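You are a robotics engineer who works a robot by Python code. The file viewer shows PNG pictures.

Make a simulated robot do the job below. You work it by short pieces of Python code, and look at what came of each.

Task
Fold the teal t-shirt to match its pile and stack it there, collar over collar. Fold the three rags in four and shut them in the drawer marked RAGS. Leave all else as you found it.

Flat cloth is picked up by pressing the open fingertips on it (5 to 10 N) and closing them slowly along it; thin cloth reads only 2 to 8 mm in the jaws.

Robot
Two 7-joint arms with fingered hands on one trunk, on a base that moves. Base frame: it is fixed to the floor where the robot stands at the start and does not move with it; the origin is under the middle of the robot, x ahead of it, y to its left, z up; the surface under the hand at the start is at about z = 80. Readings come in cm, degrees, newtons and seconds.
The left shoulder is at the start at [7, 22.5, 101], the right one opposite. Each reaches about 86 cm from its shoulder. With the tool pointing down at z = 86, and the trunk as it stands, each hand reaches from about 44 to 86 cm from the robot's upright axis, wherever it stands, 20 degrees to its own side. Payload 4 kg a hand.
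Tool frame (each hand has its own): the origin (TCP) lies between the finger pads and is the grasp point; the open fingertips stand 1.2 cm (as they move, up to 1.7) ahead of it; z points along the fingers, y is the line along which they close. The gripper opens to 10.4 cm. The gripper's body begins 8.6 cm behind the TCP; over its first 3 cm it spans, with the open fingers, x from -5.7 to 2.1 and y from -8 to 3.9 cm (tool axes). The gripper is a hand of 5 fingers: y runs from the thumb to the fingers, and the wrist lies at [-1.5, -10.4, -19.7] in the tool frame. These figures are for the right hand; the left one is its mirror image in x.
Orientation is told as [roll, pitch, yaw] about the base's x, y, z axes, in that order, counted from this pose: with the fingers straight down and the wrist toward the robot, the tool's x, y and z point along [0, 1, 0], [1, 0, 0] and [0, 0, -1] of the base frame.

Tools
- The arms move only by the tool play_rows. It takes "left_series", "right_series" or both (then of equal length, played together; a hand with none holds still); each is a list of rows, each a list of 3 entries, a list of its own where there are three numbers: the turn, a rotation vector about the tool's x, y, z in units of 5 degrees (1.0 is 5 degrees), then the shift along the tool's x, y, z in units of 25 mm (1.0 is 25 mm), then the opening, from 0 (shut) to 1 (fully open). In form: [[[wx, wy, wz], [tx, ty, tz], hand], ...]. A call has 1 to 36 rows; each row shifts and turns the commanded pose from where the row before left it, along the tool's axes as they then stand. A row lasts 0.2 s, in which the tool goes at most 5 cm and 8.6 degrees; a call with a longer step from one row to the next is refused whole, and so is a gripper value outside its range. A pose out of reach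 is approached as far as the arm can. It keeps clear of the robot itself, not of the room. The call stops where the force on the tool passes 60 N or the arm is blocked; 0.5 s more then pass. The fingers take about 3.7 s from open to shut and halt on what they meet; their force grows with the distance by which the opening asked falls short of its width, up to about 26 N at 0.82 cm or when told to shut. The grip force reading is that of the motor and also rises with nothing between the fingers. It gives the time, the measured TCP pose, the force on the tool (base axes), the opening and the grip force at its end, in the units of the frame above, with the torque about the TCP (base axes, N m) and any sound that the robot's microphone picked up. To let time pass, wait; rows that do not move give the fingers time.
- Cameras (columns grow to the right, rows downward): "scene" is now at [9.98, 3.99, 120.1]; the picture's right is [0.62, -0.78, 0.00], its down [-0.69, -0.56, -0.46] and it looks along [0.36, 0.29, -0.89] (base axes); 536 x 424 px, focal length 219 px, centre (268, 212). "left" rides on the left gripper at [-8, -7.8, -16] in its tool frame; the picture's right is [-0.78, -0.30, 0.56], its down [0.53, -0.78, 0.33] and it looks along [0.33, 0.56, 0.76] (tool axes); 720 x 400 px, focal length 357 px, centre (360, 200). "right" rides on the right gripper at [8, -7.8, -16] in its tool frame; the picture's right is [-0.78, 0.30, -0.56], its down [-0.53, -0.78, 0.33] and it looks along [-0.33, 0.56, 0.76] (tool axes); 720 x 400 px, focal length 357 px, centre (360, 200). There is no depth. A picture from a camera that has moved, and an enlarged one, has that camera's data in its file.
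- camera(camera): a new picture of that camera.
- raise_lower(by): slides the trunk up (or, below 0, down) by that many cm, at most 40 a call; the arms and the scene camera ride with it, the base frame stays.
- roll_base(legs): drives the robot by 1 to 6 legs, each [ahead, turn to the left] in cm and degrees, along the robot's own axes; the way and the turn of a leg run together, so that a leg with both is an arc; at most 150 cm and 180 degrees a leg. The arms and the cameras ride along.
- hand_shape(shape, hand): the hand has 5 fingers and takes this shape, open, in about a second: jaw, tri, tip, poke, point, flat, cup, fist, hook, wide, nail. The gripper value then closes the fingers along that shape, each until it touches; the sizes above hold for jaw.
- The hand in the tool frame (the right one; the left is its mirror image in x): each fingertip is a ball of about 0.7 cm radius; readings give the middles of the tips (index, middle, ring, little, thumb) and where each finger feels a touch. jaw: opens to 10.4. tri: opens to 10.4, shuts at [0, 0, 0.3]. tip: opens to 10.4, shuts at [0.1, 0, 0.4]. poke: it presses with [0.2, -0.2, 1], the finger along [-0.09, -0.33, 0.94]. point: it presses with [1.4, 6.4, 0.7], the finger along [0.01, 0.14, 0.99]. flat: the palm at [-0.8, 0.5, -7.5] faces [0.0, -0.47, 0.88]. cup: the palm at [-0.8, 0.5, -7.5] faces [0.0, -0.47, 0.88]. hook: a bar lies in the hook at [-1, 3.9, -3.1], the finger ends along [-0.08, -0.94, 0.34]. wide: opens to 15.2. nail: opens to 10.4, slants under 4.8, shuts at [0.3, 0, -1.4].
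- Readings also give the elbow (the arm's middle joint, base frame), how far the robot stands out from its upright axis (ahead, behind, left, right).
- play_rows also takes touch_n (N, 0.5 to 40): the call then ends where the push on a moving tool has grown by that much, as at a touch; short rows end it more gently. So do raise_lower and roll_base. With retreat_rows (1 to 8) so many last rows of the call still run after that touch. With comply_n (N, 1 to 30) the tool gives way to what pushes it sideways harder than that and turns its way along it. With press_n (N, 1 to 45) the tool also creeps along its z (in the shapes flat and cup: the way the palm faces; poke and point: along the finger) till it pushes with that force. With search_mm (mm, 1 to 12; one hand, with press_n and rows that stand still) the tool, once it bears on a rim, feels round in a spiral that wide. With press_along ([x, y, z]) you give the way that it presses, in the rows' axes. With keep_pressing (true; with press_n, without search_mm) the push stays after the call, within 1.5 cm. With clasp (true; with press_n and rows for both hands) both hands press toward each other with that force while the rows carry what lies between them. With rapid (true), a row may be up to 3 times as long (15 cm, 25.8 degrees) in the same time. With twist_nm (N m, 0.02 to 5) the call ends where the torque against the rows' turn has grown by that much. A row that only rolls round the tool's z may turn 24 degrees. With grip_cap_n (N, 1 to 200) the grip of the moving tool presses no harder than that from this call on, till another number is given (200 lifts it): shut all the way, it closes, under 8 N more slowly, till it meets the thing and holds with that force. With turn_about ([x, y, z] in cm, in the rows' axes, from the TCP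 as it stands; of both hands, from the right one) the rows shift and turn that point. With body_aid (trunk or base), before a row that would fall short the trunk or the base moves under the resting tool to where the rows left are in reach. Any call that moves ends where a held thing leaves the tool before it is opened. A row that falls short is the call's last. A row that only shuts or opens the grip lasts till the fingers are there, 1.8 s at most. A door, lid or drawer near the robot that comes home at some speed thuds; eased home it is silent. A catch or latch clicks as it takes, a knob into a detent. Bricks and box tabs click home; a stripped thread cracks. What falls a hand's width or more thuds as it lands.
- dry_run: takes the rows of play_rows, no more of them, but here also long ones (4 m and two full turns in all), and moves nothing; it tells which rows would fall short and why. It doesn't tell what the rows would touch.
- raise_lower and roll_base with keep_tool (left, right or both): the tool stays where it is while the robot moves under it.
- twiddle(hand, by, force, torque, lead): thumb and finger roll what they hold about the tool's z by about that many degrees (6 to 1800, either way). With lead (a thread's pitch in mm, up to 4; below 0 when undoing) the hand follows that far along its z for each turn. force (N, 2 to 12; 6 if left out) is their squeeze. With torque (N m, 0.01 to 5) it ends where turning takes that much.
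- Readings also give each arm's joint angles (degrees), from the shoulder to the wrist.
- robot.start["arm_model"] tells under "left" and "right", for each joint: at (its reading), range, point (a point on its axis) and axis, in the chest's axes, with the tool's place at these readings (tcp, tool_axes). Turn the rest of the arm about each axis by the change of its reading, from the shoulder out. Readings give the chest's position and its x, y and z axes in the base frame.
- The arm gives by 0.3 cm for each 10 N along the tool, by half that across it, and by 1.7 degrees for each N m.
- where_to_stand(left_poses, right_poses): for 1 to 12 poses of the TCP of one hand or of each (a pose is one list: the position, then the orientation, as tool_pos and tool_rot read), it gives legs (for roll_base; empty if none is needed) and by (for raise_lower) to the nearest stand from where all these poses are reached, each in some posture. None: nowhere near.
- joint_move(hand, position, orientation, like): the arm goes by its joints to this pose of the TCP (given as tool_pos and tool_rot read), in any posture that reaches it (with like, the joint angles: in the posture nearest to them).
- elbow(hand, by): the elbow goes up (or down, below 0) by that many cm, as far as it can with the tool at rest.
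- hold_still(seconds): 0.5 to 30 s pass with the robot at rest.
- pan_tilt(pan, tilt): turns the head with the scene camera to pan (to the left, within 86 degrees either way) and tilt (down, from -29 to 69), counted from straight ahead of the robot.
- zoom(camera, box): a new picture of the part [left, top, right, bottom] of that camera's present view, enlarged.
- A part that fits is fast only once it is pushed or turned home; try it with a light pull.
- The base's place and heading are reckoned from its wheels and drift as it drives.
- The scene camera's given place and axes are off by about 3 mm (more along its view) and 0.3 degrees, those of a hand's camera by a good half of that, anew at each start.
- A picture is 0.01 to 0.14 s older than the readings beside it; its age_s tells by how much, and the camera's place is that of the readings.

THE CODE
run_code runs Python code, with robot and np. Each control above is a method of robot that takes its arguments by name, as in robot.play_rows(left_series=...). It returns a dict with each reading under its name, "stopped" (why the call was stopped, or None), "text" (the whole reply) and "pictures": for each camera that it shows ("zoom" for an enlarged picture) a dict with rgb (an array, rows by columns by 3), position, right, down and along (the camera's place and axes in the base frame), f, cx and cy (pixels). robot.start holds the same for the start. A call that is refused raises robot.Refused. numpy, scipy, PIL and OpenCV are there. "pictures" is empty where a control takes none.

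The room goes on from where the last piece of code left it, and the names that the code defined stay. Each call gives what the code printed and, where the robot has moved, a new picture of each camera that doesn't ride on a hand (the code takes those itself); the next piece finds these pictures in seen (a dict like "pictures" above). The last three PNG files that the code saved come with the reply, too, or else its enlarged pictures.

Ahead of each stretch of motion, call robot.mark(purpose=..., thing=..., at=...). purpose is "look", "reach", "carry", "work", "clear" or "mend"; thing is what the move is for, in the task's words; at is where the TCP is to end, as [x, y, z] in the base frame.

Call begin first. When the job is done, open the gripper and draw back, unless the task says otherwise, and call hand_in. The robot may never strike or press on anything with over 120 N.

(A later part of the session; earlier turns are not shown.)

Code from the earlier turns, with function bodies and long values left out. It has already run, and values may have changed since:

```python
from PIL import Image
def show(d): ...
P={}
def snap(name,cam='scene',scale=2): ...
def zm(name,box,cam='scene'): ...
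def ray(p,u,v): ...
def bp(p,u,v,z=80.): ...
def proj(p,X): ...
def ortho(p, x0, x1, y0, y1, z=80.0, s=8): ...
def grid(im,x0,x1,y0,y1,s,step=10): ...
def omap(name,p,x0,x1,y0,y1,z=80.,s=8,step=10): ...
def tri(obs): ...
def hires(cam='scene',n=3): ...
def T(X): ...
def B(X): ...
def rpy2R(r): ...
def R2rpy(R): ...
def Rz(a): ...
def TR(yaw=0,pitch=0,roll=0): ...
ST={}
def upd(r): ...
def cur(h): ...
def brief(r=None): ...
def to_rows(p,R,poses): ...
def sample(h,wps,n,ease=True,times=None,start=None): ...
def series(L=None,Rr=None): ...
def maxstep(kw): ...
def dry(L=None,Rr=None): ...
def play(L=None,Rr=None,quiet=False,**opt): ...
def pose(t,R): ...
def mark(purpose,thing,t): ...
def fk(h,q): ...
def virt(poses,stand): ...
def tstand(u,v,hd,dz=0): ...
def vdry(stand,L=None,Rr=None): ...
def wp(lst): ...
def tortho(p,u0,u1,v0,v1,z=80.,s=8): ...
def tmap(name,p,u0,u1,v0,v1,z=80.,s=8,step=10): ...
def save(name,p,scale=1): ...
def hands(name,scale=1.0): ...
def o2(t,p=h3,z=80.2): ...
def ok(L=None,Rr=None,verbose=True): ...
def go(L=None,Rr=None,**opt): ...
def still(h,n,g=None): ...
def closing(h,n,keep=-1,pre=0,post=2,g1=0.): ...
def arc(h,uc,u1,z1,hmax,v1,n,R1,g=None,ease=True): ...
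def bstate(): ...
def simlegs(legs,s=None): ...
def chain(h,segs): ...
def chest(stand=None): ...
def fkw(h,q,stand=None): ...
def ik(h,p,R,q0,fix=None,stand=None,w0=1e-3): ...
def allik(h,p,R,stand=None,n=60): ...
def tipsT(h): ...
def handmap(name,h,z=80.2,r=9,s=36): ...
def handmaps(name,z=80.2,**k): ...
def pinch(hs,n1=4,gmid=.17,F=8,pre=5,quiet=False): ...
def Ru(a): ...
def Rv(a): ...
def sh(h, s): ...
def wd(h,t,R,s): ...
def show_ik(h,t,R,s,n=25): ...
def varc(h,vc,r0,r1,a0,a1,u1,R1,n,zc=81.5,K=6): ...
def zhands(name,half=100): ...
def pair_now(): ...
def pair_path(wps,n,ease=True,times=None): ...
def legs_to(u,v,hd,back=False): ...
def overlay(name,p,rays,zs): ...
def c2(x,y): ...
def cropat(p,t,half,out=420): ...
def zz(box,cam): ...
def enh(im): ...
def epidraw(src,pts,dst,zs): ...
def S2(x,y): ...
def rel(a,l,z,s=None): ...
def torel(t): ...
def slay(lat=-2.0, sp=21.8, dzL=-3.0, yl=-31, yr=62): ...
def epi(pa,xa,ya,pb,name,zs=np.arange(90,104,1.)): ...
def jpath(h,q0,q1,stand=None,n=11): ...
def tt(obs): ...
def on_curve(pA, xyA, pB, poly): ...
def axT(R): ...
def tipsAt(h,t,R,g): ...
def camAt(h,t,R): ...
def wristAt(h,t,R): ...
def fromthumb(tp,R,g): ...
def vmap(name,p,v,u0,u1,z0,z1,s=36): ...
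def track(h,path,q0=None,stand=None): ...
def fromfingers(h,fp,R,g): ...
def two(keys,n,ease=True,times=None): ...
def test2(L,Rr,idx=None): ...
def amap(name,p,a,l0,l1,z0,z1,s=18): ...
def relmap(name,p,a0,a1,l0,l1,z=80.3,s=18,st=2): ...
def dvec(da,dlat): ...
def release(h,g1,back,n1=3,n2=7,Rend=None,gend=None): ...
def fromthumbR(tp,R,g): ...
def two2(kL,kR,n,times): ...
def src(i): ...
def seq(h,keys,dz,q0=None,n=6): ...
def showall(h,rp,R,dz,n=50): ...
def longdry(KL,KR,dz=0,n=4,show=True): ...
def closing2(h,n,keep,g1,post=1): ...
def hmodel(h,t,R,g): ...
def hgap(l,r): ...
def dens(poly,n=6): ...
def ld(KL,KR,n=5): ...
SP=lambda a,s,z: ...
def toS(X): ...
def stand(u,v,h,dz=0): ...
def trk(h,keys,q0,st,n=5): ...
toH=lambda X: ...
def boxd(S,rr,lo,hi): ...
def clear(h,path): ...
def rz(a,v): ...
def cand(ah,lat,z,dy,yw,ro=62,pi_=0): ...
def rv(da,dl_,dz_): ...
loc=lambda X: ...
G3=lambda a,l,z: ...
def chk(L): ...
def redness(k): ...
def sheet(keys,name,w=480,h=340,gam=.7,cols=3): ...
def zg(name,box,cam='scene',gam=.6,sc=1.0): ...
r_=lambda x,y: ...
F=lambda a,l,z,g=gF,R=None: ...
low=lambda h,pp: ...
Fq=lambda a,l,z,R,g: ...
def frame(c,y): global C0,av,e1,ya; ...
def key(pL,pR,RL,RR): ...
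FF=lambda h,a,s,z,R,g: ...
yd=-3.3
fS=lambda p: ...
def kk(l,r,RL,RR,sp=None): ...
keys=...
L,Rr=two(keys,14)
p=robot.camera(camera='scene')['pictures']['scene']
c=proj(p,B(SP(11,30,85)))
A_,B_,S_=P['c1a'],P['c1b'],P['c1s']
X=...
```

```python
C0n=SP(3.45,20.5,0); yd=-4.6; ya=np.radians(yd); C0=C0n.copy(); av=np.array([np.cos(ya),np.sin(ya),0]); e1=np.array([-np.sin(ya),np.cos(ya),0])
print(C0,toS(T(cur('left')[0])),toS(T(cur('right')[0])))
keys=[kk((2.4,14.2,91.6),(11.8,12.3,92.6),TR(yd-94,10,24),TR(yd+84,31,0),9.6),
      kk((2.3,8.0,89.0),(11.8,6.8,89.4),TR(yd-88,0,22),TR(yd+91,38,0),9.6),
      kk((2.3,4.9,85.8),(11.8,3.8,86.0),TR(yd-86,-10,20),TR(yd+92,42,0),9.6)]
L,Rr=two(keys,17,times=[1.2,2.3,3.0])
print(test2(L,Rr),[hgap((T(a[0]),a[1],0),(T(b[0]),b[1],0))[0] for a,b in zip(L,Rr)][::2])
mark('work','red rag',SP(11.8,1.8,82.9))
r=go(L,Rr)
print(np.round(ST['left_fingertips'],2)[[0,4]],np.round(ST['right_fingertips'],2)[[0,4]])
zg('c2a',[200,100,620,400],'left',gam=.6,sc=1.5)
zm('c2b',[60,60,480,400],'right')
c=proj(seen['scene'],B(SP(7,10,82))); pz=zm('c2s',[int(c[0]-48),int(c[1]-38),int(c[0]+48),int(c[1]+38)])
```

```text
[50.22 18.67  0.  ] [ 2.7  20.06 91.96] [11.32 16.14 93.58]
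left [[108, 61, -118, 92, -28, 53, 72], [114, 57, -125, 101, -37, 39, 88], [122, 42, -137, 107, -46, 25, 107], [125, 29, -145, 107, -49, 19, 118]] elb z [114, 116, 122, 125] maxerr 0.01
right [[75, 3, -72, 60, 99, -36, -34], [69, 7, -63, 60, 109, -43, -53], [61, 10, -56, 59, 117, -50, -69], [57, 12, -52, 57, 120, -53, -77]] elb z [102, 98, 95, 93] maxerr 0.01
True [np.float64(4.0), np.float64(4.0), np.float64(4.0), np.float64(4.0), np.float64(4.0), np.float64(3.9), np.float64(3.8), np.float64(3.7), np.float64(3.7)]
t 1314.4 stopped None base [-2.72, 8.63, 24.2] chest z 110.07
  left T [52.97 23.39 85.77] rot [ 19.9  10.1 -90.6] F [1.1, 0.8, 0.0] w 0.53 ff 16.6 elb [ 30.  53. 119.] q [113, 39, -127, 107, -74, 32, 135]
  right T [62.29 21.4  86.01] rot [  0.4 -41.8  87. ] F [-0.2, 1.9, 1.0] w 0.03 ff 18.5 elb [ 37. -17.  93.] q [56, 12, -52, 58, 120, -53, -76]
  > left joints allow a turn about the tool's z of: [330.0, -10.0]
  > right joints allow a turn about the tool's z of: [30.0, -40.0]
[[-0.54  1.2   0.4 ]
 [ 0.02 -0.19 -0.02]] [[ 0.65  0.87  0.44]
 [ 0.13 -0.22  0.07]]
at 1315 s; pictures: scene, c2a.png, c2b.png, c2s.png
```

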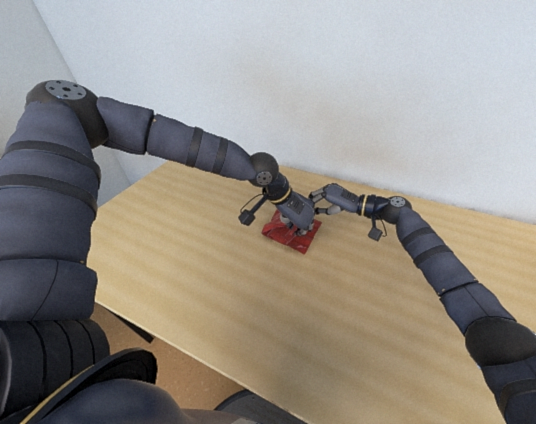

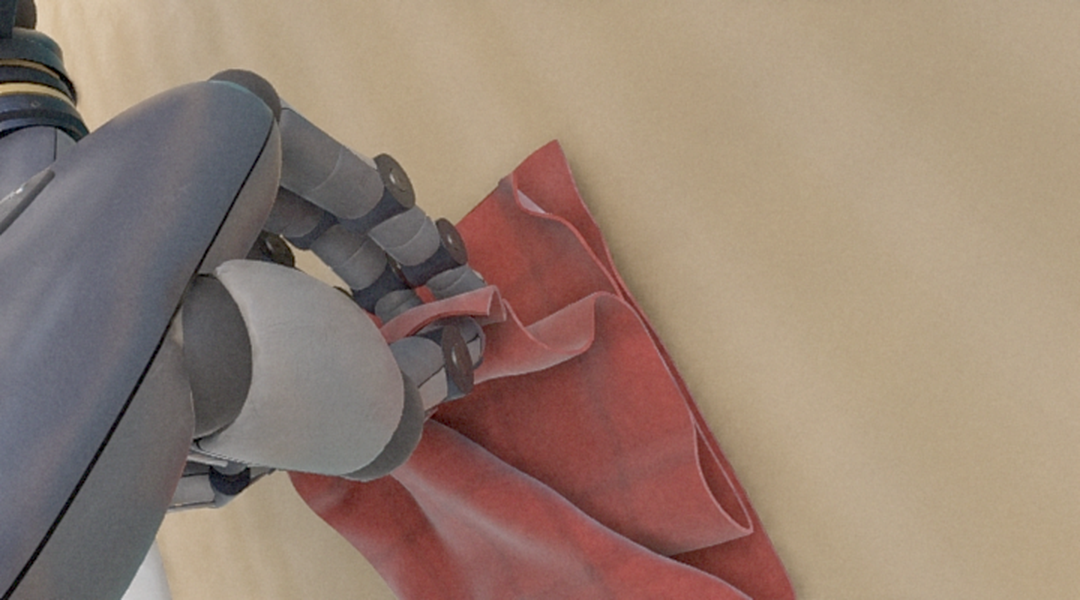

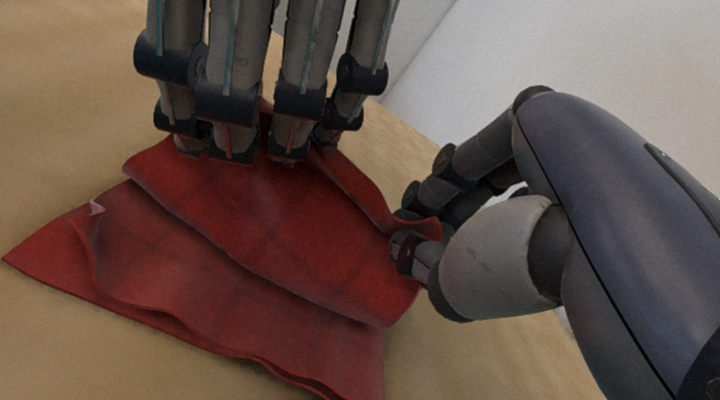

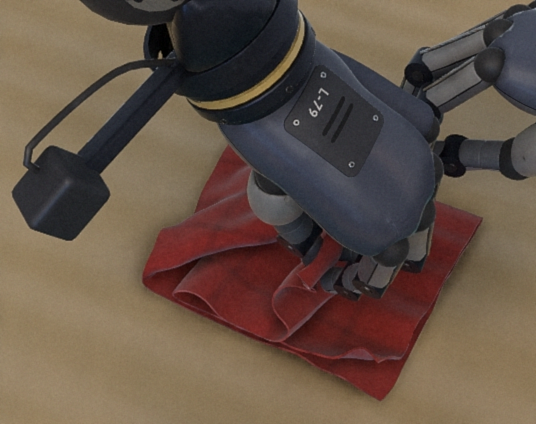

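```python
A_,B_,S_=P['c2a'],P['c2b'],P['c2s']
for nm,o in [('NRb',[(A_,556/1.5,139/1.5),(S_,381,401),(B_,2,259)]),('fold',[(A_,750/1.5,530/1.5),(S_,174,296)]),('hem low bend',[(A_,603/1.5,292/1.5),(S_,279,340),(B_,123,168)]),('hem kink',[(A_,580/1.5,352/1.5),(S_,274,297)]),('corner',[(A_,497/1.5,287/1.5),(S_,300,275)])]:
    X=tt(o); print(nm,toS(X[0]),np.round(X[1],0).tolist())
print('L',toS(T(cur('left')[0])),'R',toS(T(cur('right')[0])))
print('crease low bend',[toS(T(bp(B_,385,327,z))).tolist() for z in (81,82,83)])
print('outer hem fold',toS(T(bp(S_,143,282,80.8))),'FR',toS(T(bp(S_,483,217,80.9))))
pl_=robot.camera(camera='left')['pictures']['left']; P['c2l']=pl_
im=pl_['rgb'].astype(float); Image.fromarray((255*(im/255)**.6).astype(np.uint8)).resize((1080,600)).save('c2l.png')
c=proj(seen['scene'],B(SP(5,12,82))); zg('c2t',[int(c[0]-24),int(c[1]-20),int(c[0]+26),int(c[1]+20)],gam=.6,sc=1.6)
```

```text
NRb [-0.2  -0.1  80.09] [[4.0, -2.0], [4.0, 3.0], [16.0, -5.0]]
fold [ 0.34 12.38 80.72] [[3.0, -0.0], [2.0, -2.0]]
hem low bend [-0.06  5.51 81.43] [[11.0, -0.0], [9.0, 2.0], [11.0, -4.0]]
hem kink [ 0.58  6.75 83.62] [[0.0, -0.0], [0.0, -0.0]]
corner [-0.49  5.11 87.08] [[-4.0, 2.0], [-1.0, 3.0]]
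L [ 2.36  4.92 85.77] R [11.81  3.69 86.01]
crease low bend [[13.67, 4.09, 81.0], [12.87, 2.62, 82.0], [12.07, 1.15, 83.0]]
outer hem fold [ 0.16 14.32 80.8 ] FR [13.87 -0.13 80.9 ]
at 1317 s; pictures: c2l.png, c2t.png
```

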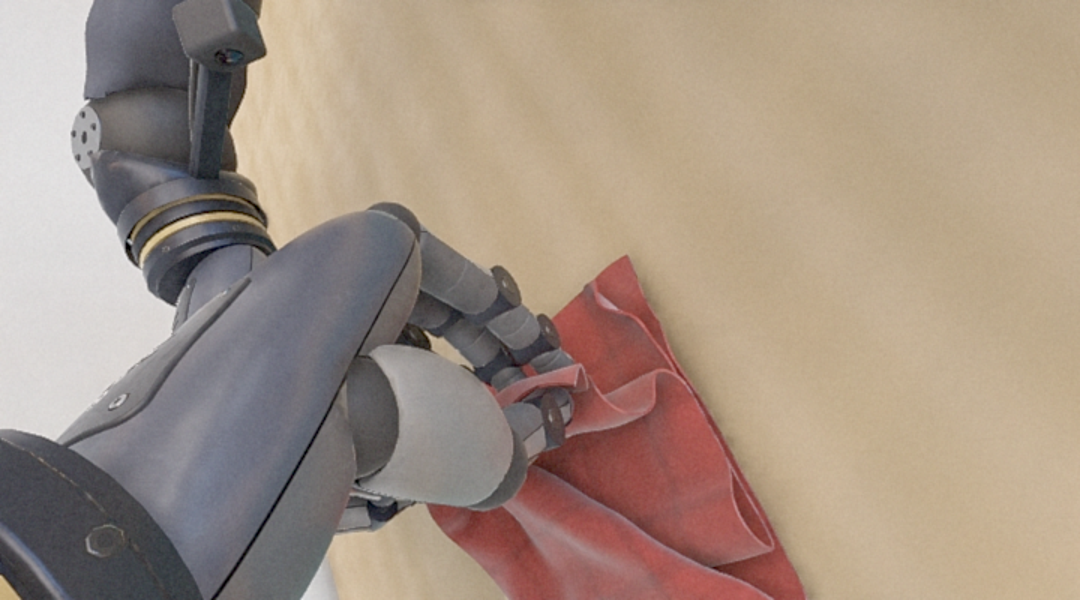

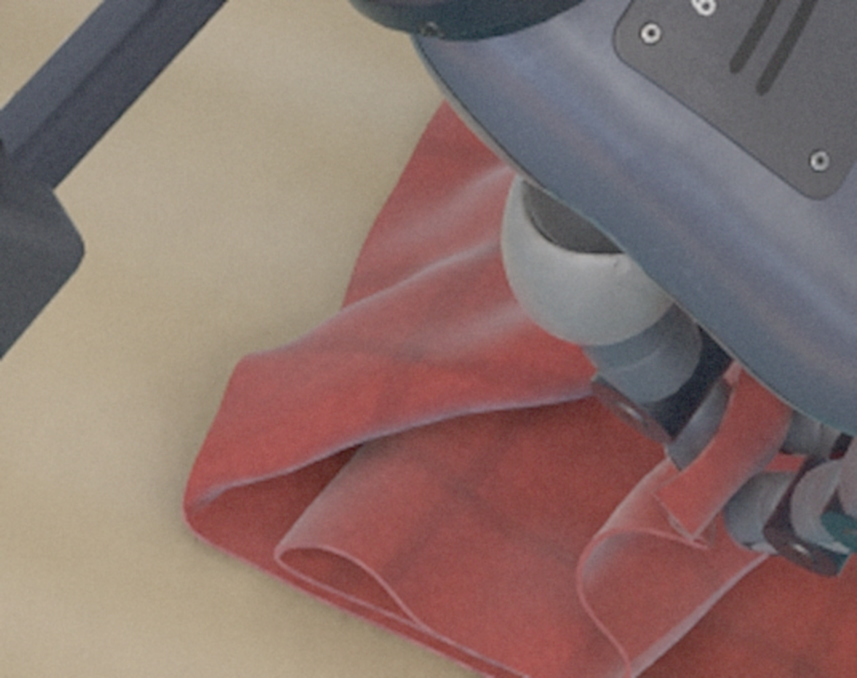

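```python
RL5=TR(yd-86,-32,15); RR5=TR(yd+92,44,0)
tl=SP(2.1,1.2,82.9); tr_=SP(11.8,0.0,82.8)
L=sample('left',[(SP(2.2,2.5,84.6),TR(yd-86,-21,17),0),(tl,RL5,0)],9); Rr=sample('right',[(SP(11.8,1.3,84.7),TR(yd+92,43,0),0),(tr_,RR5,0)],9)
print(test2(L,Rr),min(hgap((T(a[0]),a[1],0),(T(b[0]),b[1],0))[0] for a,b in zip(L,Rr)),low('left',L),low('right',Rr))
r=go(L,Rr)
zg('c3a',[200,100,620,400],'left',gam=.6,sc=1.5)
zm('c3b',[60,60,480,400],'right')
c=proj(seen['scene'],B(SP(7,8,82))); pz=zg('c3s',[int(c[0]-40),int(c[1]-32),int(c[0]+40),int(c[1]+32)],gam=.7,sc=1.5)
```

```text
left [[115, 31, -129, 105, -77, 35, 143], [115, 25, -130, 103, -78, 39, 147], [115, 18, -131, 100, -78, 42, 151], [115, 15, -132, 99, -78, 44, 153]] elb z [121, 121, 122, 122] maxerr 0.0
right [[55, 13, -51, 58, 121, -54, -78], [54, 14, -50, 58, 122, -55, -80], [52, 15, -49, 58, 122, -56, -82], [52, 14, -49, 57, 123, -57, -84]] elb z [92, 91, 91, 91] maxerr 0.0
True 3.7 81.4 81.3
t 1319.1 stopped None base [-2.72, 8.63, 24.2] chest z 110.05
  left T [52.4  19.7  82.88] rot [ 15.2  32.1 -90.3] F [3.1, 1.5, -0.1] w 0.53 ff 17.4 elb [ 36.  41. 122.] q [115, 15, -132, 99, -79, 44, 153]
  right T [61.92 17.73 82.72] rot [  0.  -44.1  87.6] F [-3.3, -0.6, 0.9] w 0.03 ff 17.5 elb [ 35. -18.  91.] q [52, 14, -49, 57, 123, -57, -84]
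  > left joints allow a turn about the tool's z of: [330.0, -10.0]
  > right joints allow a turn about the tool's z of: [40.0, -40.0]
at 1319 s; pictures: scene, c3a.png, c3b.png, c3s.png
```

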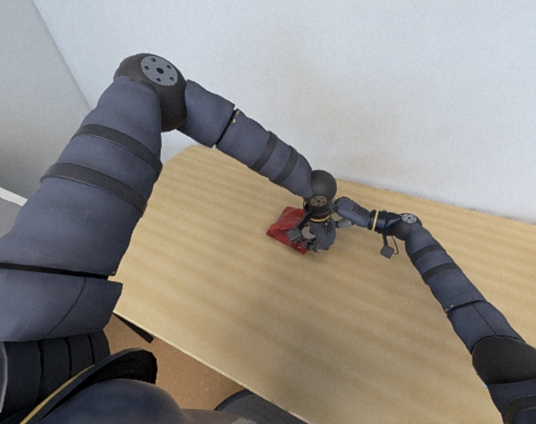

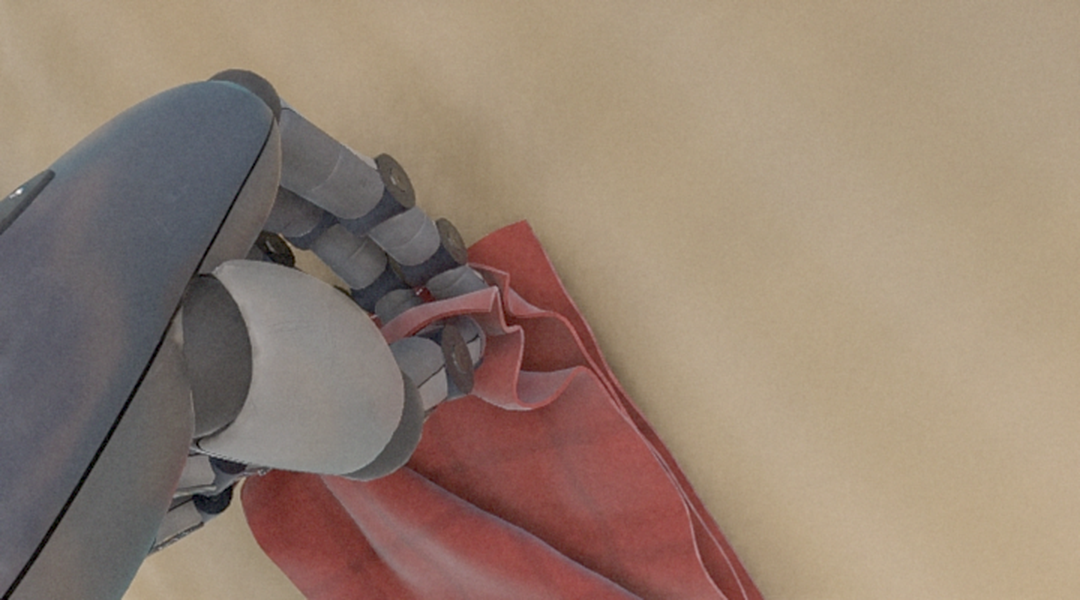

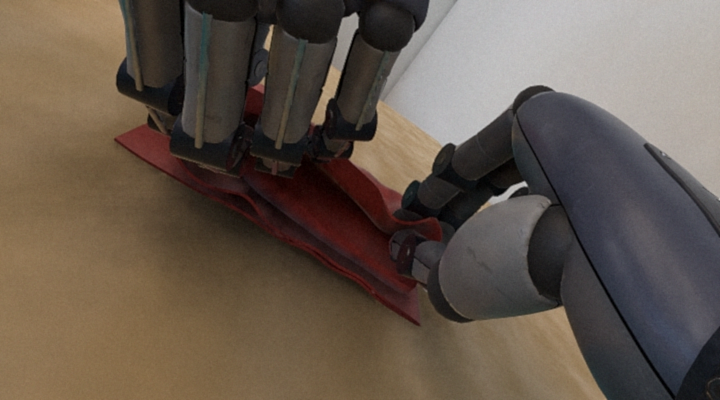

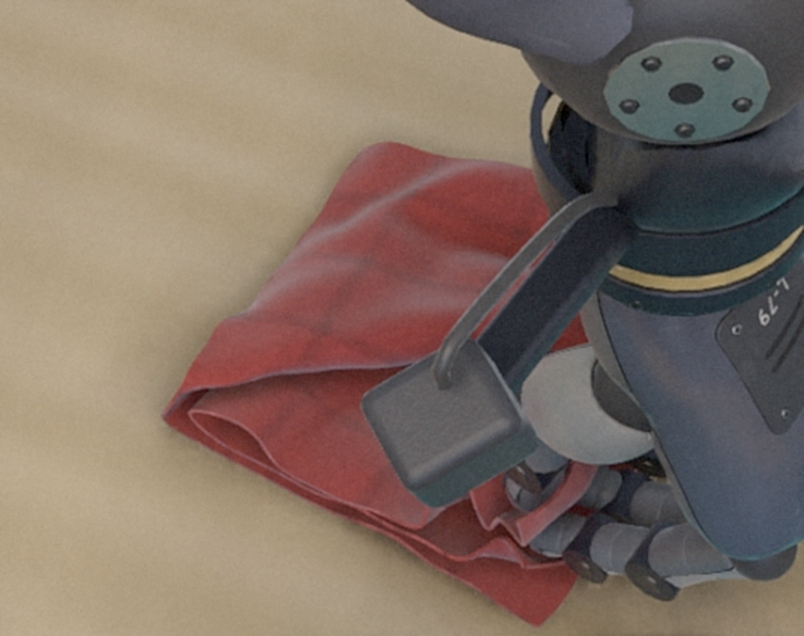

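```python
pl_=robot.camera(camera='left')['pictures']['left']; P['c3l']=pl_
im=pl_['rgb'].astype(float); Image.fromarray((255*(im/255)**.6).astype(np.uint8)).resize((1080,600)).save('c3l.png')
c=proj(seen['scene'],B(SP(8,12,81.5))); zg('c3t',[int(c[0]-20),int(c[1]-16),int(c[0]+22),int(c[1]+16)],gam=.6,sc=1.7)
S_=P['c3s']
for nm,xy,z in [('M',(380,143),81.5),('M2',(355,160),81),('e1',(285,260),81),('e2',(245,312),81),('e3',(220,322),81.5),('H',(163,414),80.6),('inner',(190,412),80.8),('NRb',(538,627),80.2),('far',(525,168),82)]:
    print(nm,toS(T(bp(S_,xy[0]/1.5,xy[1]/1.5,z))))
zg('c3r',[180,120,330,260],'right',gam=.5,sc=1.3)
```

```text
M [14.36 12.46 81.5 ]
M2 [13.67 13.04 81.  ]
e1 [ 8.25 12.89 81.  ]
e2 [ 5.57 12.92 81.  ]
e3 [ 4.39 13.18 81.5 ]
H [ 0.9  13.24 80.6 ]
inner [ 1.23 12.47 80.8 ]
NRb [-0.38  0.26 80.2 ]
far [15.12  7.5  82.  ]
at 1319 s; pictures: c3l.png, c3t.png, c3r.png
```

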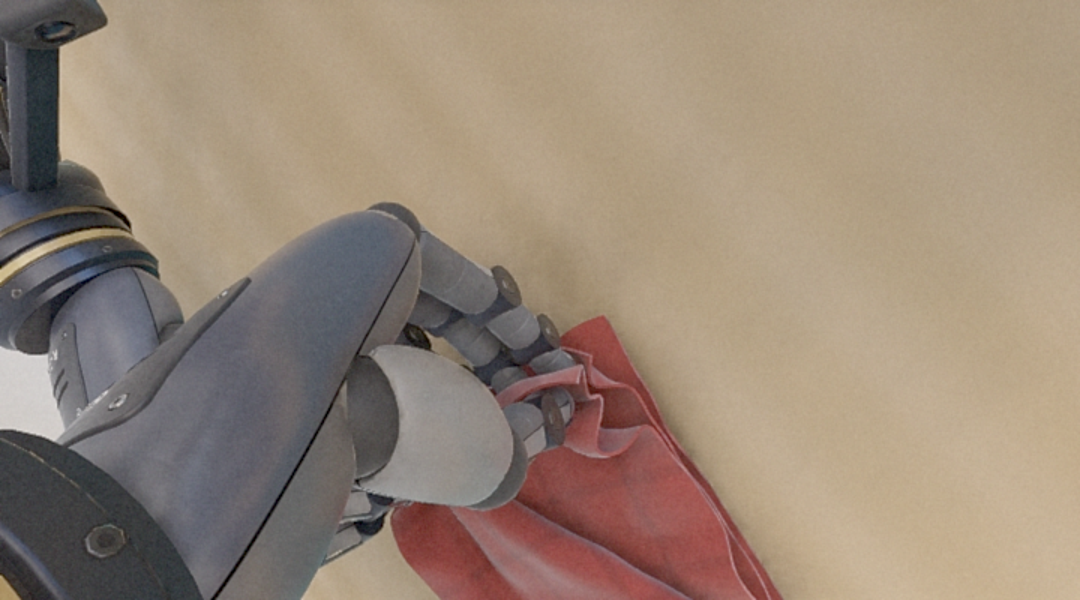

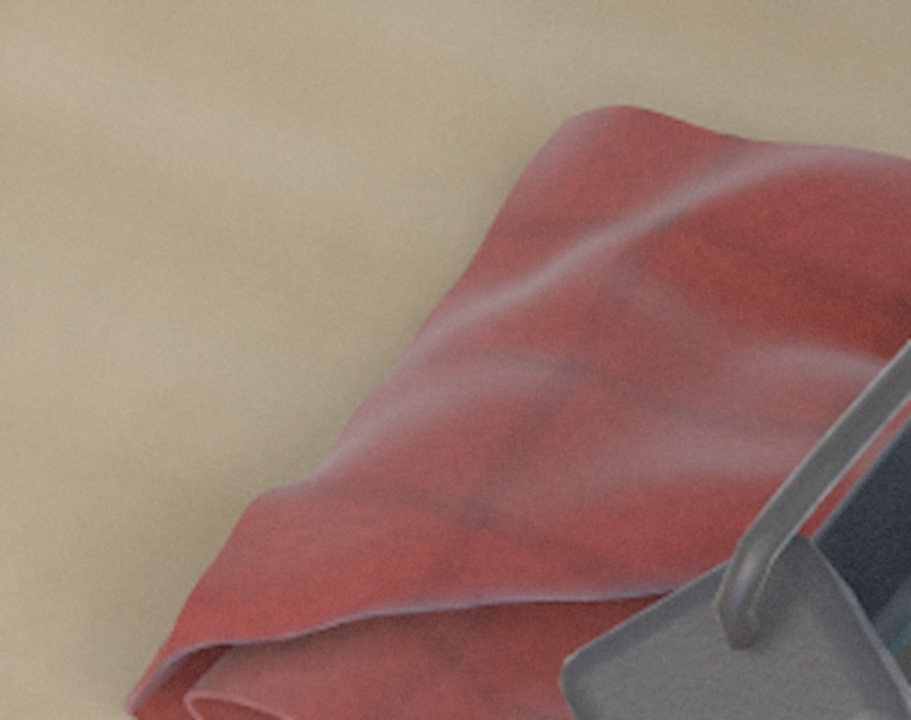

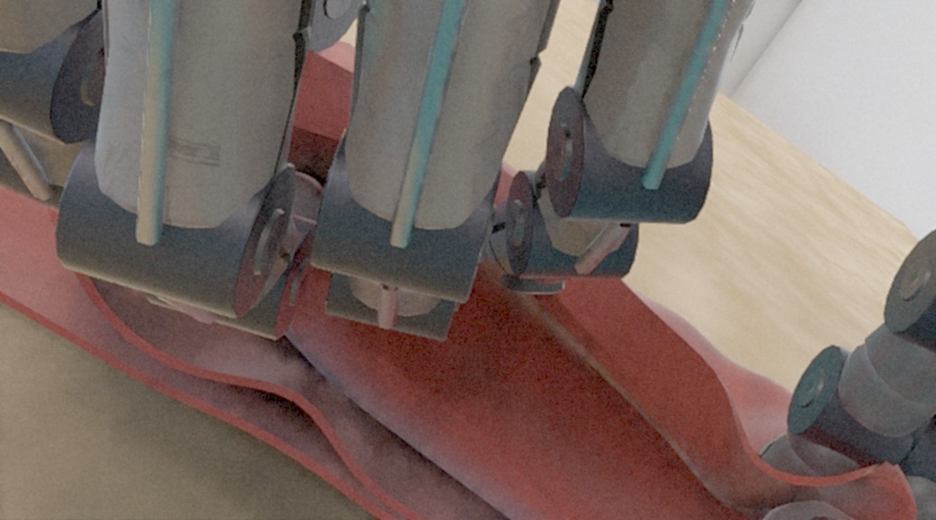

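```python
Ra,Rb,Rc=TR(yd-86,-20,13),TR(yd-90,-8,10),TR(yd-95,-2,8)
pr,Rq_=cur('right'); rs=(T(pr),Rq_,0)
L=chain('left',[([(SP(2.0,-0.3,82.6),RL5,0)],3),([(fromthumb(SP(2.2,1.0,82.7),Ra,.2),Ra,.2)],5),([(fromthumb(SP(2.2,2.6,82.1),Rb,.26),Rb,.26)],3),
   ([(fromthumb(SP(1.5,0.4,81.85),Rb,.26),Rb,.26),(fromthumb(SP(0.3,-2.4,81.7),Rc,.26),Rc,.26)],7),([(SP(-0.8,-4.8,85),Rc,.26),(SP(-0.5,2,89.5),TR(yd-93,4,14),.3),(SP(3.5,16,90),TR(yd-97,16,22),.4),(SP(6,22,88),TR(yd-100,24,26),.45)],18)])
print(test2(L,None),min(hgap((T(a[0]),a[1],a[2]),rs)[0] for a in L))
print([round(tipsAt('left',T(a[0]),a[1],a[2])[:,2].min(),1) for a in L])
print([toS(tipsAt('left',T(a[0]),a[1],a[2])[4]).round(1).tolist() for a in L][16:26])
```

```text
left [[105, 29, -122, 98, -69, 38, 135], [100, 31, -114, 100, -61, 39, 126], [96, 57, -103, 100, -47, 48, 97], [80, 56, -91, 65, -23, 73, 59]] elb z [116, 114, 111, 106] maxerr 0.01
True 3.2
[np.float64(82.0), np.float64(81.9), np.float64(81.8), np.float64(81.7), np.float64(81.5), np.float64(81.4), np.float64(81.3), np.float64(81.3), np.float64(81.3), np.float64(81.3), np.float64(81.3), np.float64(81.2), np.float64(81.1), np.float64(81.1), np.float64(81.1), np.float64(81.2), np.float64(81.3), np.float64(81.4), np.float64(83.3), np.float64(84.8), np.float64(86.2), np.float64(87.5), np.float64(88.5), np.float64(89.1), np.float64(89.1), np.float64(89.2), np.float64(89.2), np.float64(89.2), np.float64(89.2), np.float64(89.1), np.float64(89.1), np.float64(89.0), np.float64(88.8), np.float64(88.2), np.float64(87.4), np.float64(86.5)]
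[[0.6, -2.0, 81.7], [0.3, -2.4, 81.7], [-0.4, -2.6, 83.6], [-0.6, -2.6, 85.1], [-0.6, -1.8, 86.4], [-0.5, -0.1, 87.6], [-0.5, 1.9, 88.5], [-0.4, 3.9, 89.0], [-0.2, 5.6, 89.1], [0.2, 7.3, 89.2]]
at 1319 s; pictures: scene
```

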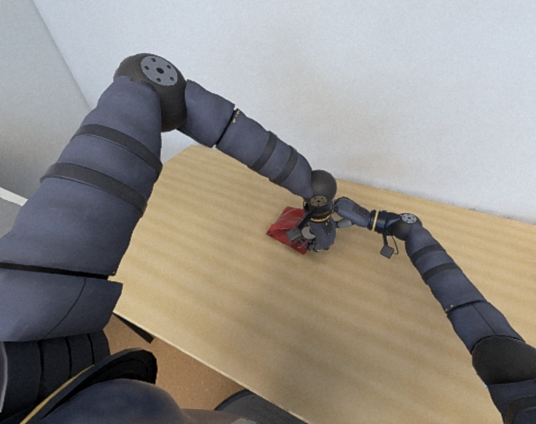

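```python
mark('clear','red rag',T(L[21][0]))
r=go(L[:22],None)
zg('c4a',[200,100,620,400],'left',gam=.6,sc=1.5)
zg('c4b',[60,60,480,400],'right',gam=.7)
```

```text
t 1324.0 stopped None base [-2.72, 8.63, 24.2] chest z 110.05
  left T [49.16 16.41 87.95] rot [ 11.1  -1.2 -98.7] F [0.5, -0.3, -0.5] w 2.79 ff 0.0 elb [ 32.  52. 116.] q [103, 39, -112, 104, -59, 40, 124]
  right T [62.01 17.74 82.8 ] rot [ -0.2 -44.   87.6] F [2.2, 1.5, 0.1] w 0.03 ff 18.1 elb [ 35. -18.  91.] q [52, 14, -49, 57, 123, -57, -84]
  > left joints allow a turn about the tool's z of: [320.0, -30.0]
at 1324 s; pictures: scene, c4a.png, c4b.png
```

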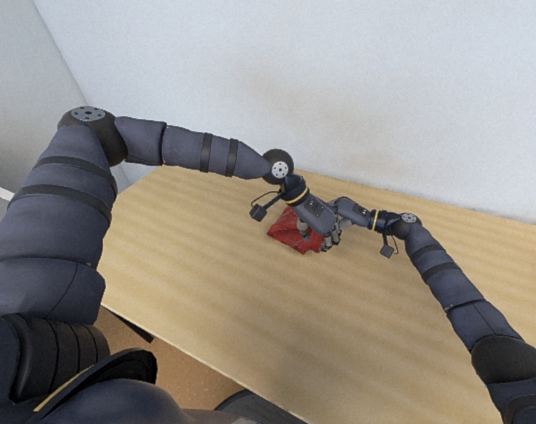

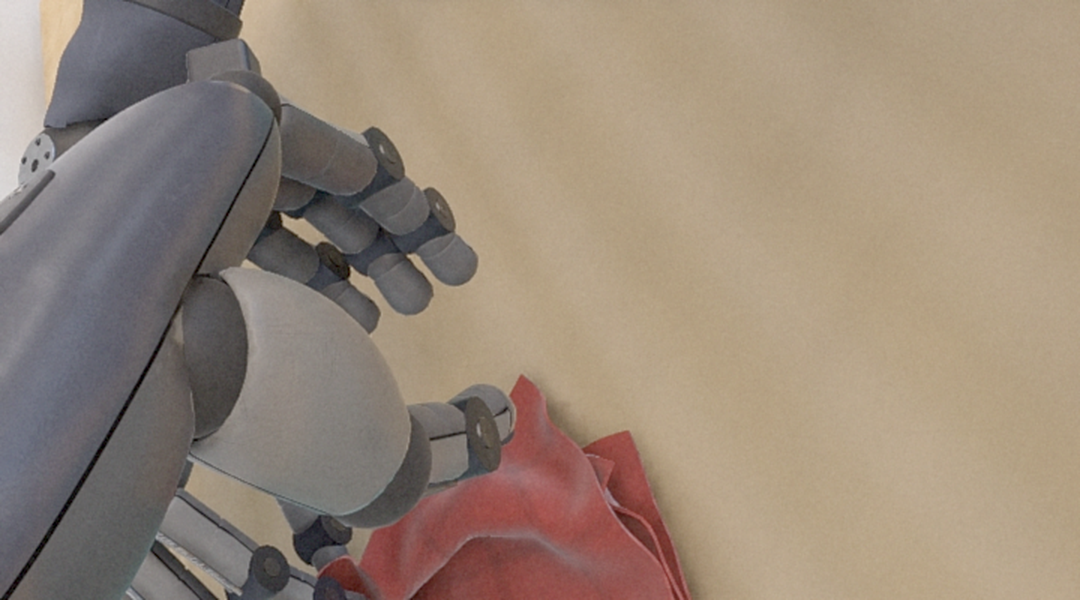

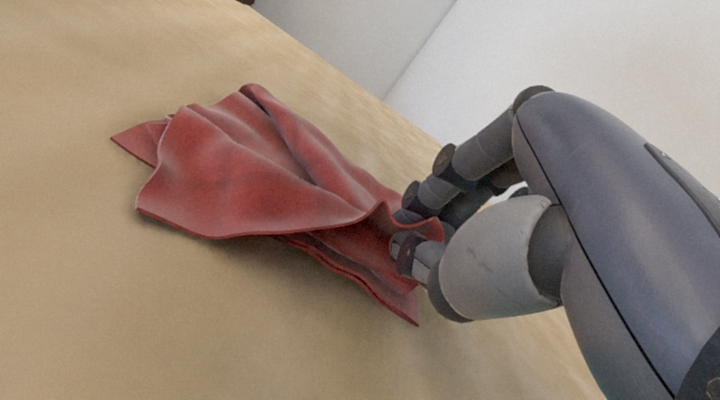

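```python
A_,B_=P['c4a'],P['c4b']
for nm,o in [('Nt',[(A_,521/1.5,374/1.5),(B_,136,209)]),('NRb',[(A_,629/1.5,431/1.5),(B_,110,139)])]:
    X=tt(o); print(nm,toS(X[0]),np.round(X[1],0).tolist())
mark('reach','red rag',SP(11,13,83))
L=sample('left',[(SP(0.5,6,90),TR(yd-94,7,16),.32),(SP(3.5,16,90),TR(yd-97,16,22),.4),(SP(6,22,87.5),TR(yd-100,24,26),.45)],13)
print(test2(L,None))
r=go(L,None)
zg('c5a',[280,100,580,380],'left',gam=.6,sc=1.5)
c=proj(seen['scene'],B(SP(7,6,82))); pz=zg('c5s',[int(c[0]-40),int(c[1]-32),int(c[0]+40),int(c[1]+32)],gam=.7,sc=1.5)
```

```text
Nt [ 2.34 -3.91 80.33] [[3.0, -4.0], [11.0, 0.0]]
NRb [-0.34 -0.17 79.96] [[4.0, -5.0], [10.0, 1.0]]
left [[100, 50, -107, 104, -53, 45, 110], [93, 59, -100, 95, -42, 52, 89], [85, 60, -94, 79, -30, 64, 69], [79, 56, -91, 64, -23, 73, 58]] elb z [113, 110, 108, 106] maxerr 0.01
True
t 1327.1 stopped None base [-2.72, 8.63, 24.2] chest z 109.83
  left T [58.07 40.1  87.55] rot [  25.7  -24.2 -104.6] F [-0.4, -1.0, 1.0] w 4.51 ff 0.1 elb [ 25.  59. 106.] q [81, 56, -93, 64, -22, 74, 58]
  right T [62.02 17.72 82.8 ] rot [ -0.3 -44.   87.7] F [3.0, 0.4, 0.0] w 0.03 ff 18.1 elb [ 35. -19.  91.] q [52, 15, -49, 57, 123, -57, -84]
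  > left joints allow a turn about the tool's z of: [360.0, -280.0]
at 1327 s; pictures: scene, c5a.png, c5s.png
```

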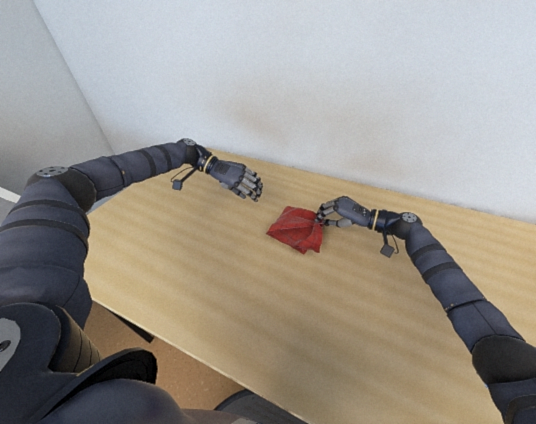

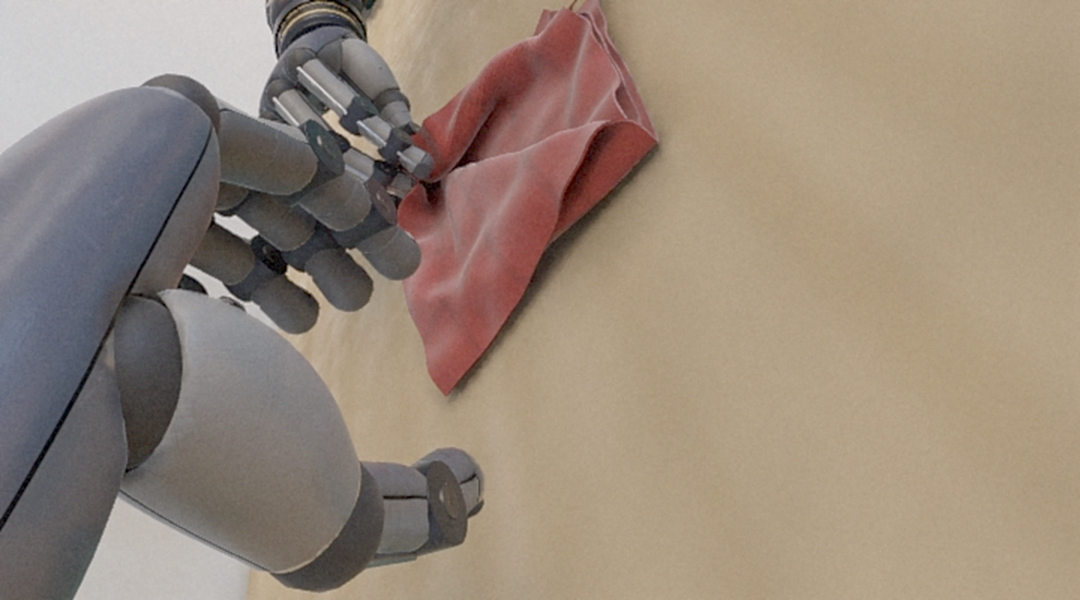

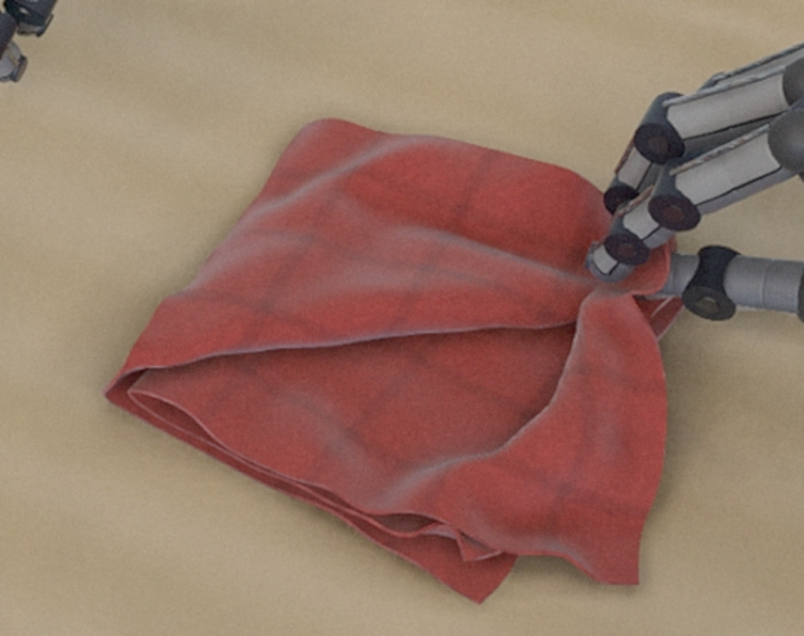

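```python
A_,S_=P['c5a'],P['c5s']
hemS=np.array([(105,396),(135,350),(165,298),(190,288),(215,250),(255,200),(275,165),(300,130),(330,118)])/1.5
for xy in [(657,143),(630,121),(600,123),(585,150),(565,190),(548,245),(520,295),(490,345)]:
    o=on_curve(A_,np.array(xy)/1.5,S_,hemS); print('hem',xy,round(o[0],1),toS(o[1]),o[2]*1.5)
for xy in [(446,395),(428,368),(650,150),(600,200),(552,243)]:
    print(xy,[toS(T(bp(A_,xy[0]/1.5,xy[1]/1.5,z))).round(1).tolist() for z in (80.2,81,82)])
print('cam',toS(T(A_['position'])))
zg('c5b',[380,140,480,290],'left',gam=.5,sc=1.5)
```

```text
hem (657, 143) 0.2 [ 1.04 13.15 80.42] [108.  391.5]
hem (630, 121) 0.5 [ 0.92 12.73 81.51] [118.5 376.5]
hem (600, 123) 0.7 [ 1.52 12.47 82.23] [135.  349.5]
hem (585, 150) 0.3 [ 2.58 12.62 82.15] [148.5 327. ]
hem (565, 190) 0.2 [ 4.19 12.79 81.91] [169.5 297. ]
hem (548, 245) 0.3 [ 6.5  12.81 81.07] [202.5 268.5]
hem (520, 295) 0.5 [ 8.94 12.95 80.75] [234.  226.5]
hem (490, 345) 0.1 [11.63 13.13 80.49] [265.5 181.5]
(446, 395) [[15.6, 12.4, 80.2], [14.4, 13.8, 81.0], [12.9, 15.4, 82.0]]
(428, 368) [[17.0, 9.6, 80.2], [15.7, 11.1, 81.0], [14.1, 12.9, 82.0]]
(650, 150) [[1.5, 12.7, 80.2], [1.1, 14.0, 81.0], [0.6, 15.7, 82.0]]
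(600, 200) [[4.2, 12.2, 80.2], [3.6, 13.6, 81.0], [2.9, 15.2, 82.0]]
(552, 243) [[7.1, 11.4, 80.2], [6.4, 12.8, 81.0], [5.4, 14.5, 82.0]]
cam [-5.78 35.91 94.4 ]
at 1327 s; pictures: c5b.png
```

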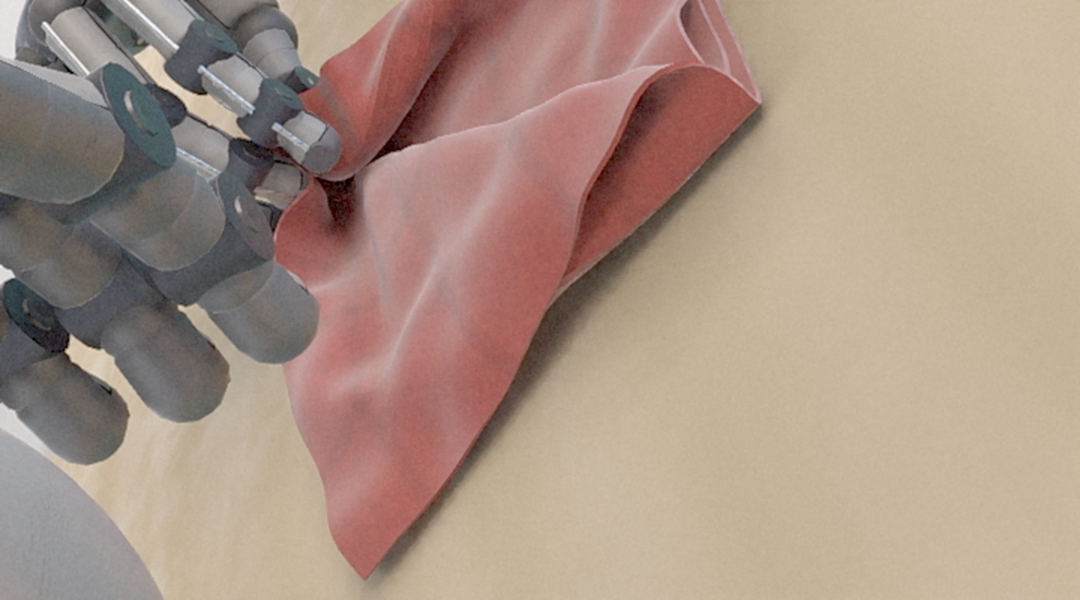

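```python
pr,Rq_=cur('right'); rs=(T(pr),Rq_,0)
Ms=np.array([av,e1,[0,0,1]])
for yaw,pi_,ro in [(-105,40,25),(-112,42,30),(-118,42,35),(-108,45,25)]:
    R=TR(yaw,pi_,ro); g=.42
    K_=[(fromthumb(SP(*p),R,g),R,g) for p in [(4.0,16,82.6),(4.0,11.6,82.0),(12.4,10.6,82.5)]]
    print((yaw,pi_,ro),(Ms@axT(R)).T.round(2).tolist(),'gap',hgap(K_[-1],rs)[0])
    pp=chain('left',[([k],5) for k in K_]); tr=track('left',pp); print('   ',[tr[i][0].round(0).astype(int).tolist() for i in (4,9,14)],round(max(t[1] for t in tr),2),'low',low('left',pp), ok(pp,None))
```

```text
(-105, 40, 25) [[0.94, 0.1, 0.32], [-0.14, -0.75, 0.64], [0.31, -0.65, -0.69]] gap 4.2
    [[69, 55, -90, 71, -9, 68, 54], [69, 53, -90, 77, -10, 61, 54], [72, 37, -90, 51, -9, 71, 56]] 0.01 low 81.2 True
(-112, 42, 30) [[0.93, 0.06, 0.37], [-0.22, -0.71, 0.67], [0.3, -0.7, -0.64]] gap 4.6
    [[68, 53, -88, 67, -8, 75, 49], [67, 51, -89, 73, -8, 68, 49], [71, 34, -88, 45, -8, 79, 51]] 0.01 low 81.2 True
(-118, 42, 35) [[0.9, 0.03, 0.43], [-0.3, -0.68, 0.67], [0.31, -0.73, -0.61]] gap 4.8
    [[67, 51, -87, 64, -7, 79, 45], [66, 50, -88, 70, -8, 72, 45], [70, 32, -88, 41, -8, 83, 47]] 0.01 low 81.2 True
(-108, 45, 25) [[0.95, 0.08, 0.3], [-0.16, -0.69, 0.71], [0.26, -0.72, -0.64]] gap 4.7
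    [[68, 52, -89, 64, -6, 76, 53], [67, 50, -89, 70, -6, 69, 53], [71, 32, -89, 41, -6, 81, 55]] 0.01 low 81.2 True
at 1327 s; pictures: scene
```

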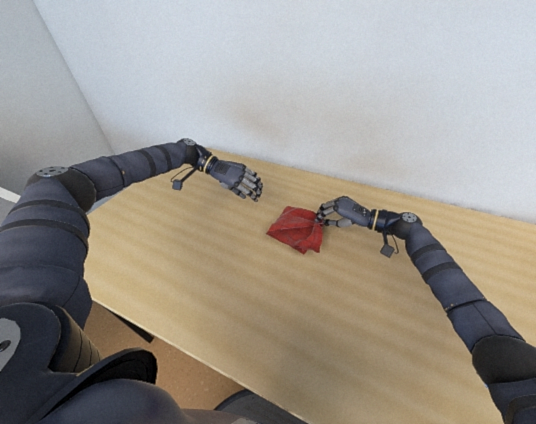

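```python
RF=TR(-120,42,30); g=.42
th=lambda a,s,z,R=RF,g=.42:(fromthumb(SP(a,s,z),R,g),R,g)
L=sample('left',[th(5.2,18,83.2),th(4.1,14.3,81.55)],10)
print(test2(L,None),low('left',L))
r=go(L,None)
print([toS(t).tolist() for t in tipsT('left')])
zg('c6a',[330,230,480,380],'left',gam=.55,sc=1.5)
c=proj(seen['scene'],B(SP(4,12,82))); pz=zg('c6s',[int(c[0]-24),int(c[1]-20),int(c[0]+24),int(c[1]+20)],gam=.65,sc=1.5)
```

```text
left [[78, 52, -91, 58, -17, 81, 55], [72, 47, -89, 52, -12, 89, 50], [70, 46, -89, 54, -10, 88, 49], [68, 46, -89, 59, -10, 84, 48]] elb z [105, 102, 101, 100] maxerr 0.0
True 80.8
t 1329.4 stopped None base [-2.72, 8.63, 24.2] chest z 109.84
  left T [54.28 30.89 83.63] rot [  29.8  -41.6 -119.5] F [1.6, -1.9, 0.3] w 4.39 ff 0.0 elb [ 28.  56. 101.] q [68, 47, -88, 60, -11, 83, 49]
  right T [62.02 17.72 82.8 ] rot [ -0.2 -44.   87.6] F [2.8, 1.4, -0.3] w 0.03 ff 18.3 elb [ 35. -19.  91.] q [52, 15, -49, 57, 123, -57, -84]
  > left joints allow a turn about the tool's z of: [360.0, -290.0]
[[1.69, 10.26, 85.03], [3.18, 10.2, 85.63], [4.61, 10.35, 86.67], [5.74, 10.99, 88.12], [4.04, 14.39, 81.41]]
at 1329 s; pictures: scene, c6a.png, c6s.png
```

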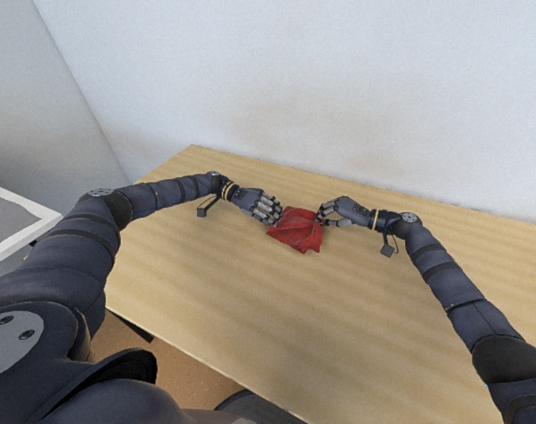

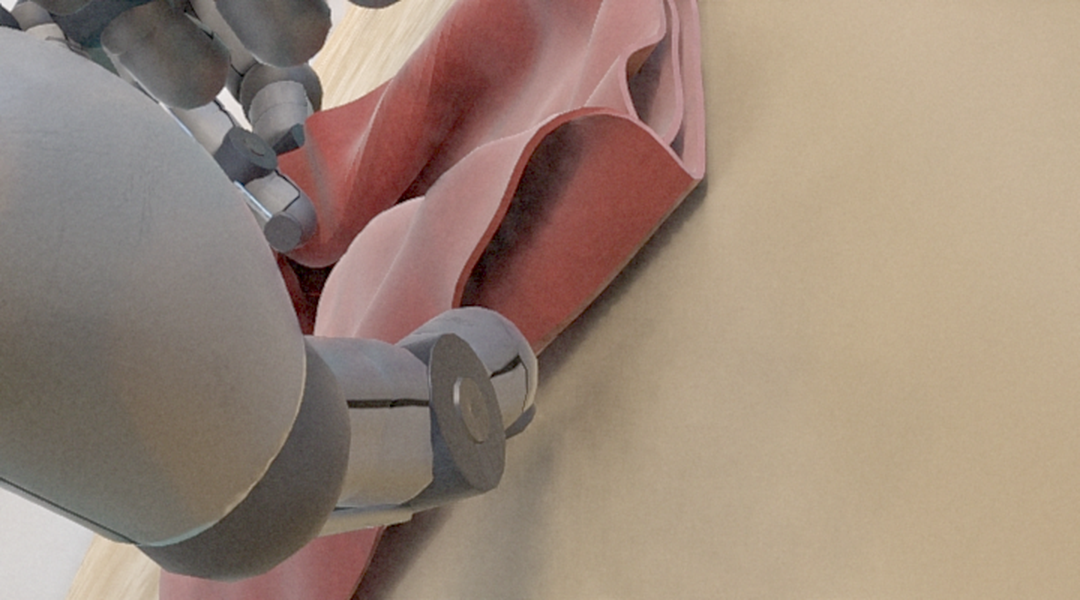

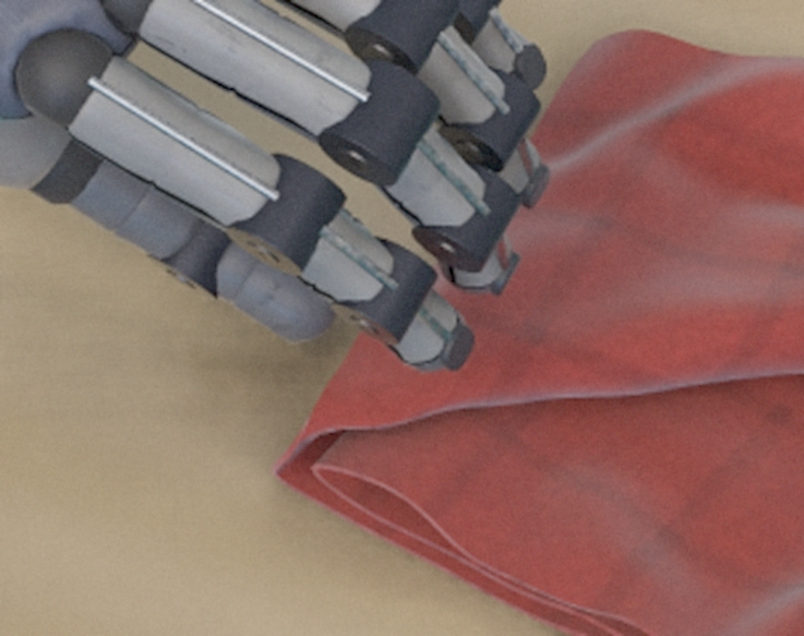

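```python
mark('work','red rag',fromthumb(SP(12.3,10.6,82.6),RF,.42))
L=chain('left',[([th(3.8,13.0,81.4)],2),([th(4.0,11.9,81.95)],3),([th(5.2,11.2,82.3),th(7,11.0,82.45)],4)])
r=go(L,None)
print([toS(t).tolist() for t in tipsT('left')])
zg('c7a',[330,230,480,380],'left',gam=.55,sc=1.5)
c=proj(seen['scene'],B(SP(7,9,82))); pz=zg('c7s',[int(c[0]-32),int(c[1]-26),int(c[0]+32),int(c[1]+26)],gam=.65,sc=1.5)
```

```text
t 1331.8 stopped None base [-2.72, 8.63, 24.2] chest z 110.57
  left T [56.92 27.25 84.71] rot [  30.   -42.3 -120.2] F [1.1, -0.9, -0.3] w 4.38 ff 0.1 elb [ 30.  53. 101.] q [69, 40, -88, 54, -11, 83, 50]
  right T [62.02 17.7  82.79] rot [ -0.2 -44.   87.6] F [2.0, 1.2, 0.1] w 0.03 ff 18.5 elb [ 35. -18.  91.] q [51, 14, -49, 56, 123, -57, -85]
  > left joints allow a turn about the tool's z of: [360.0, -290.0]
[[4.59, 6.87, 86.14], [6.09, 6.8, 86.74], [7.52, 6.95, 87.78], [8.66, 7.6, 89.21], [6.97, 10.93, 82.47]]
at 1332 s; pictures: scene, c7a.png, c7s.png
```

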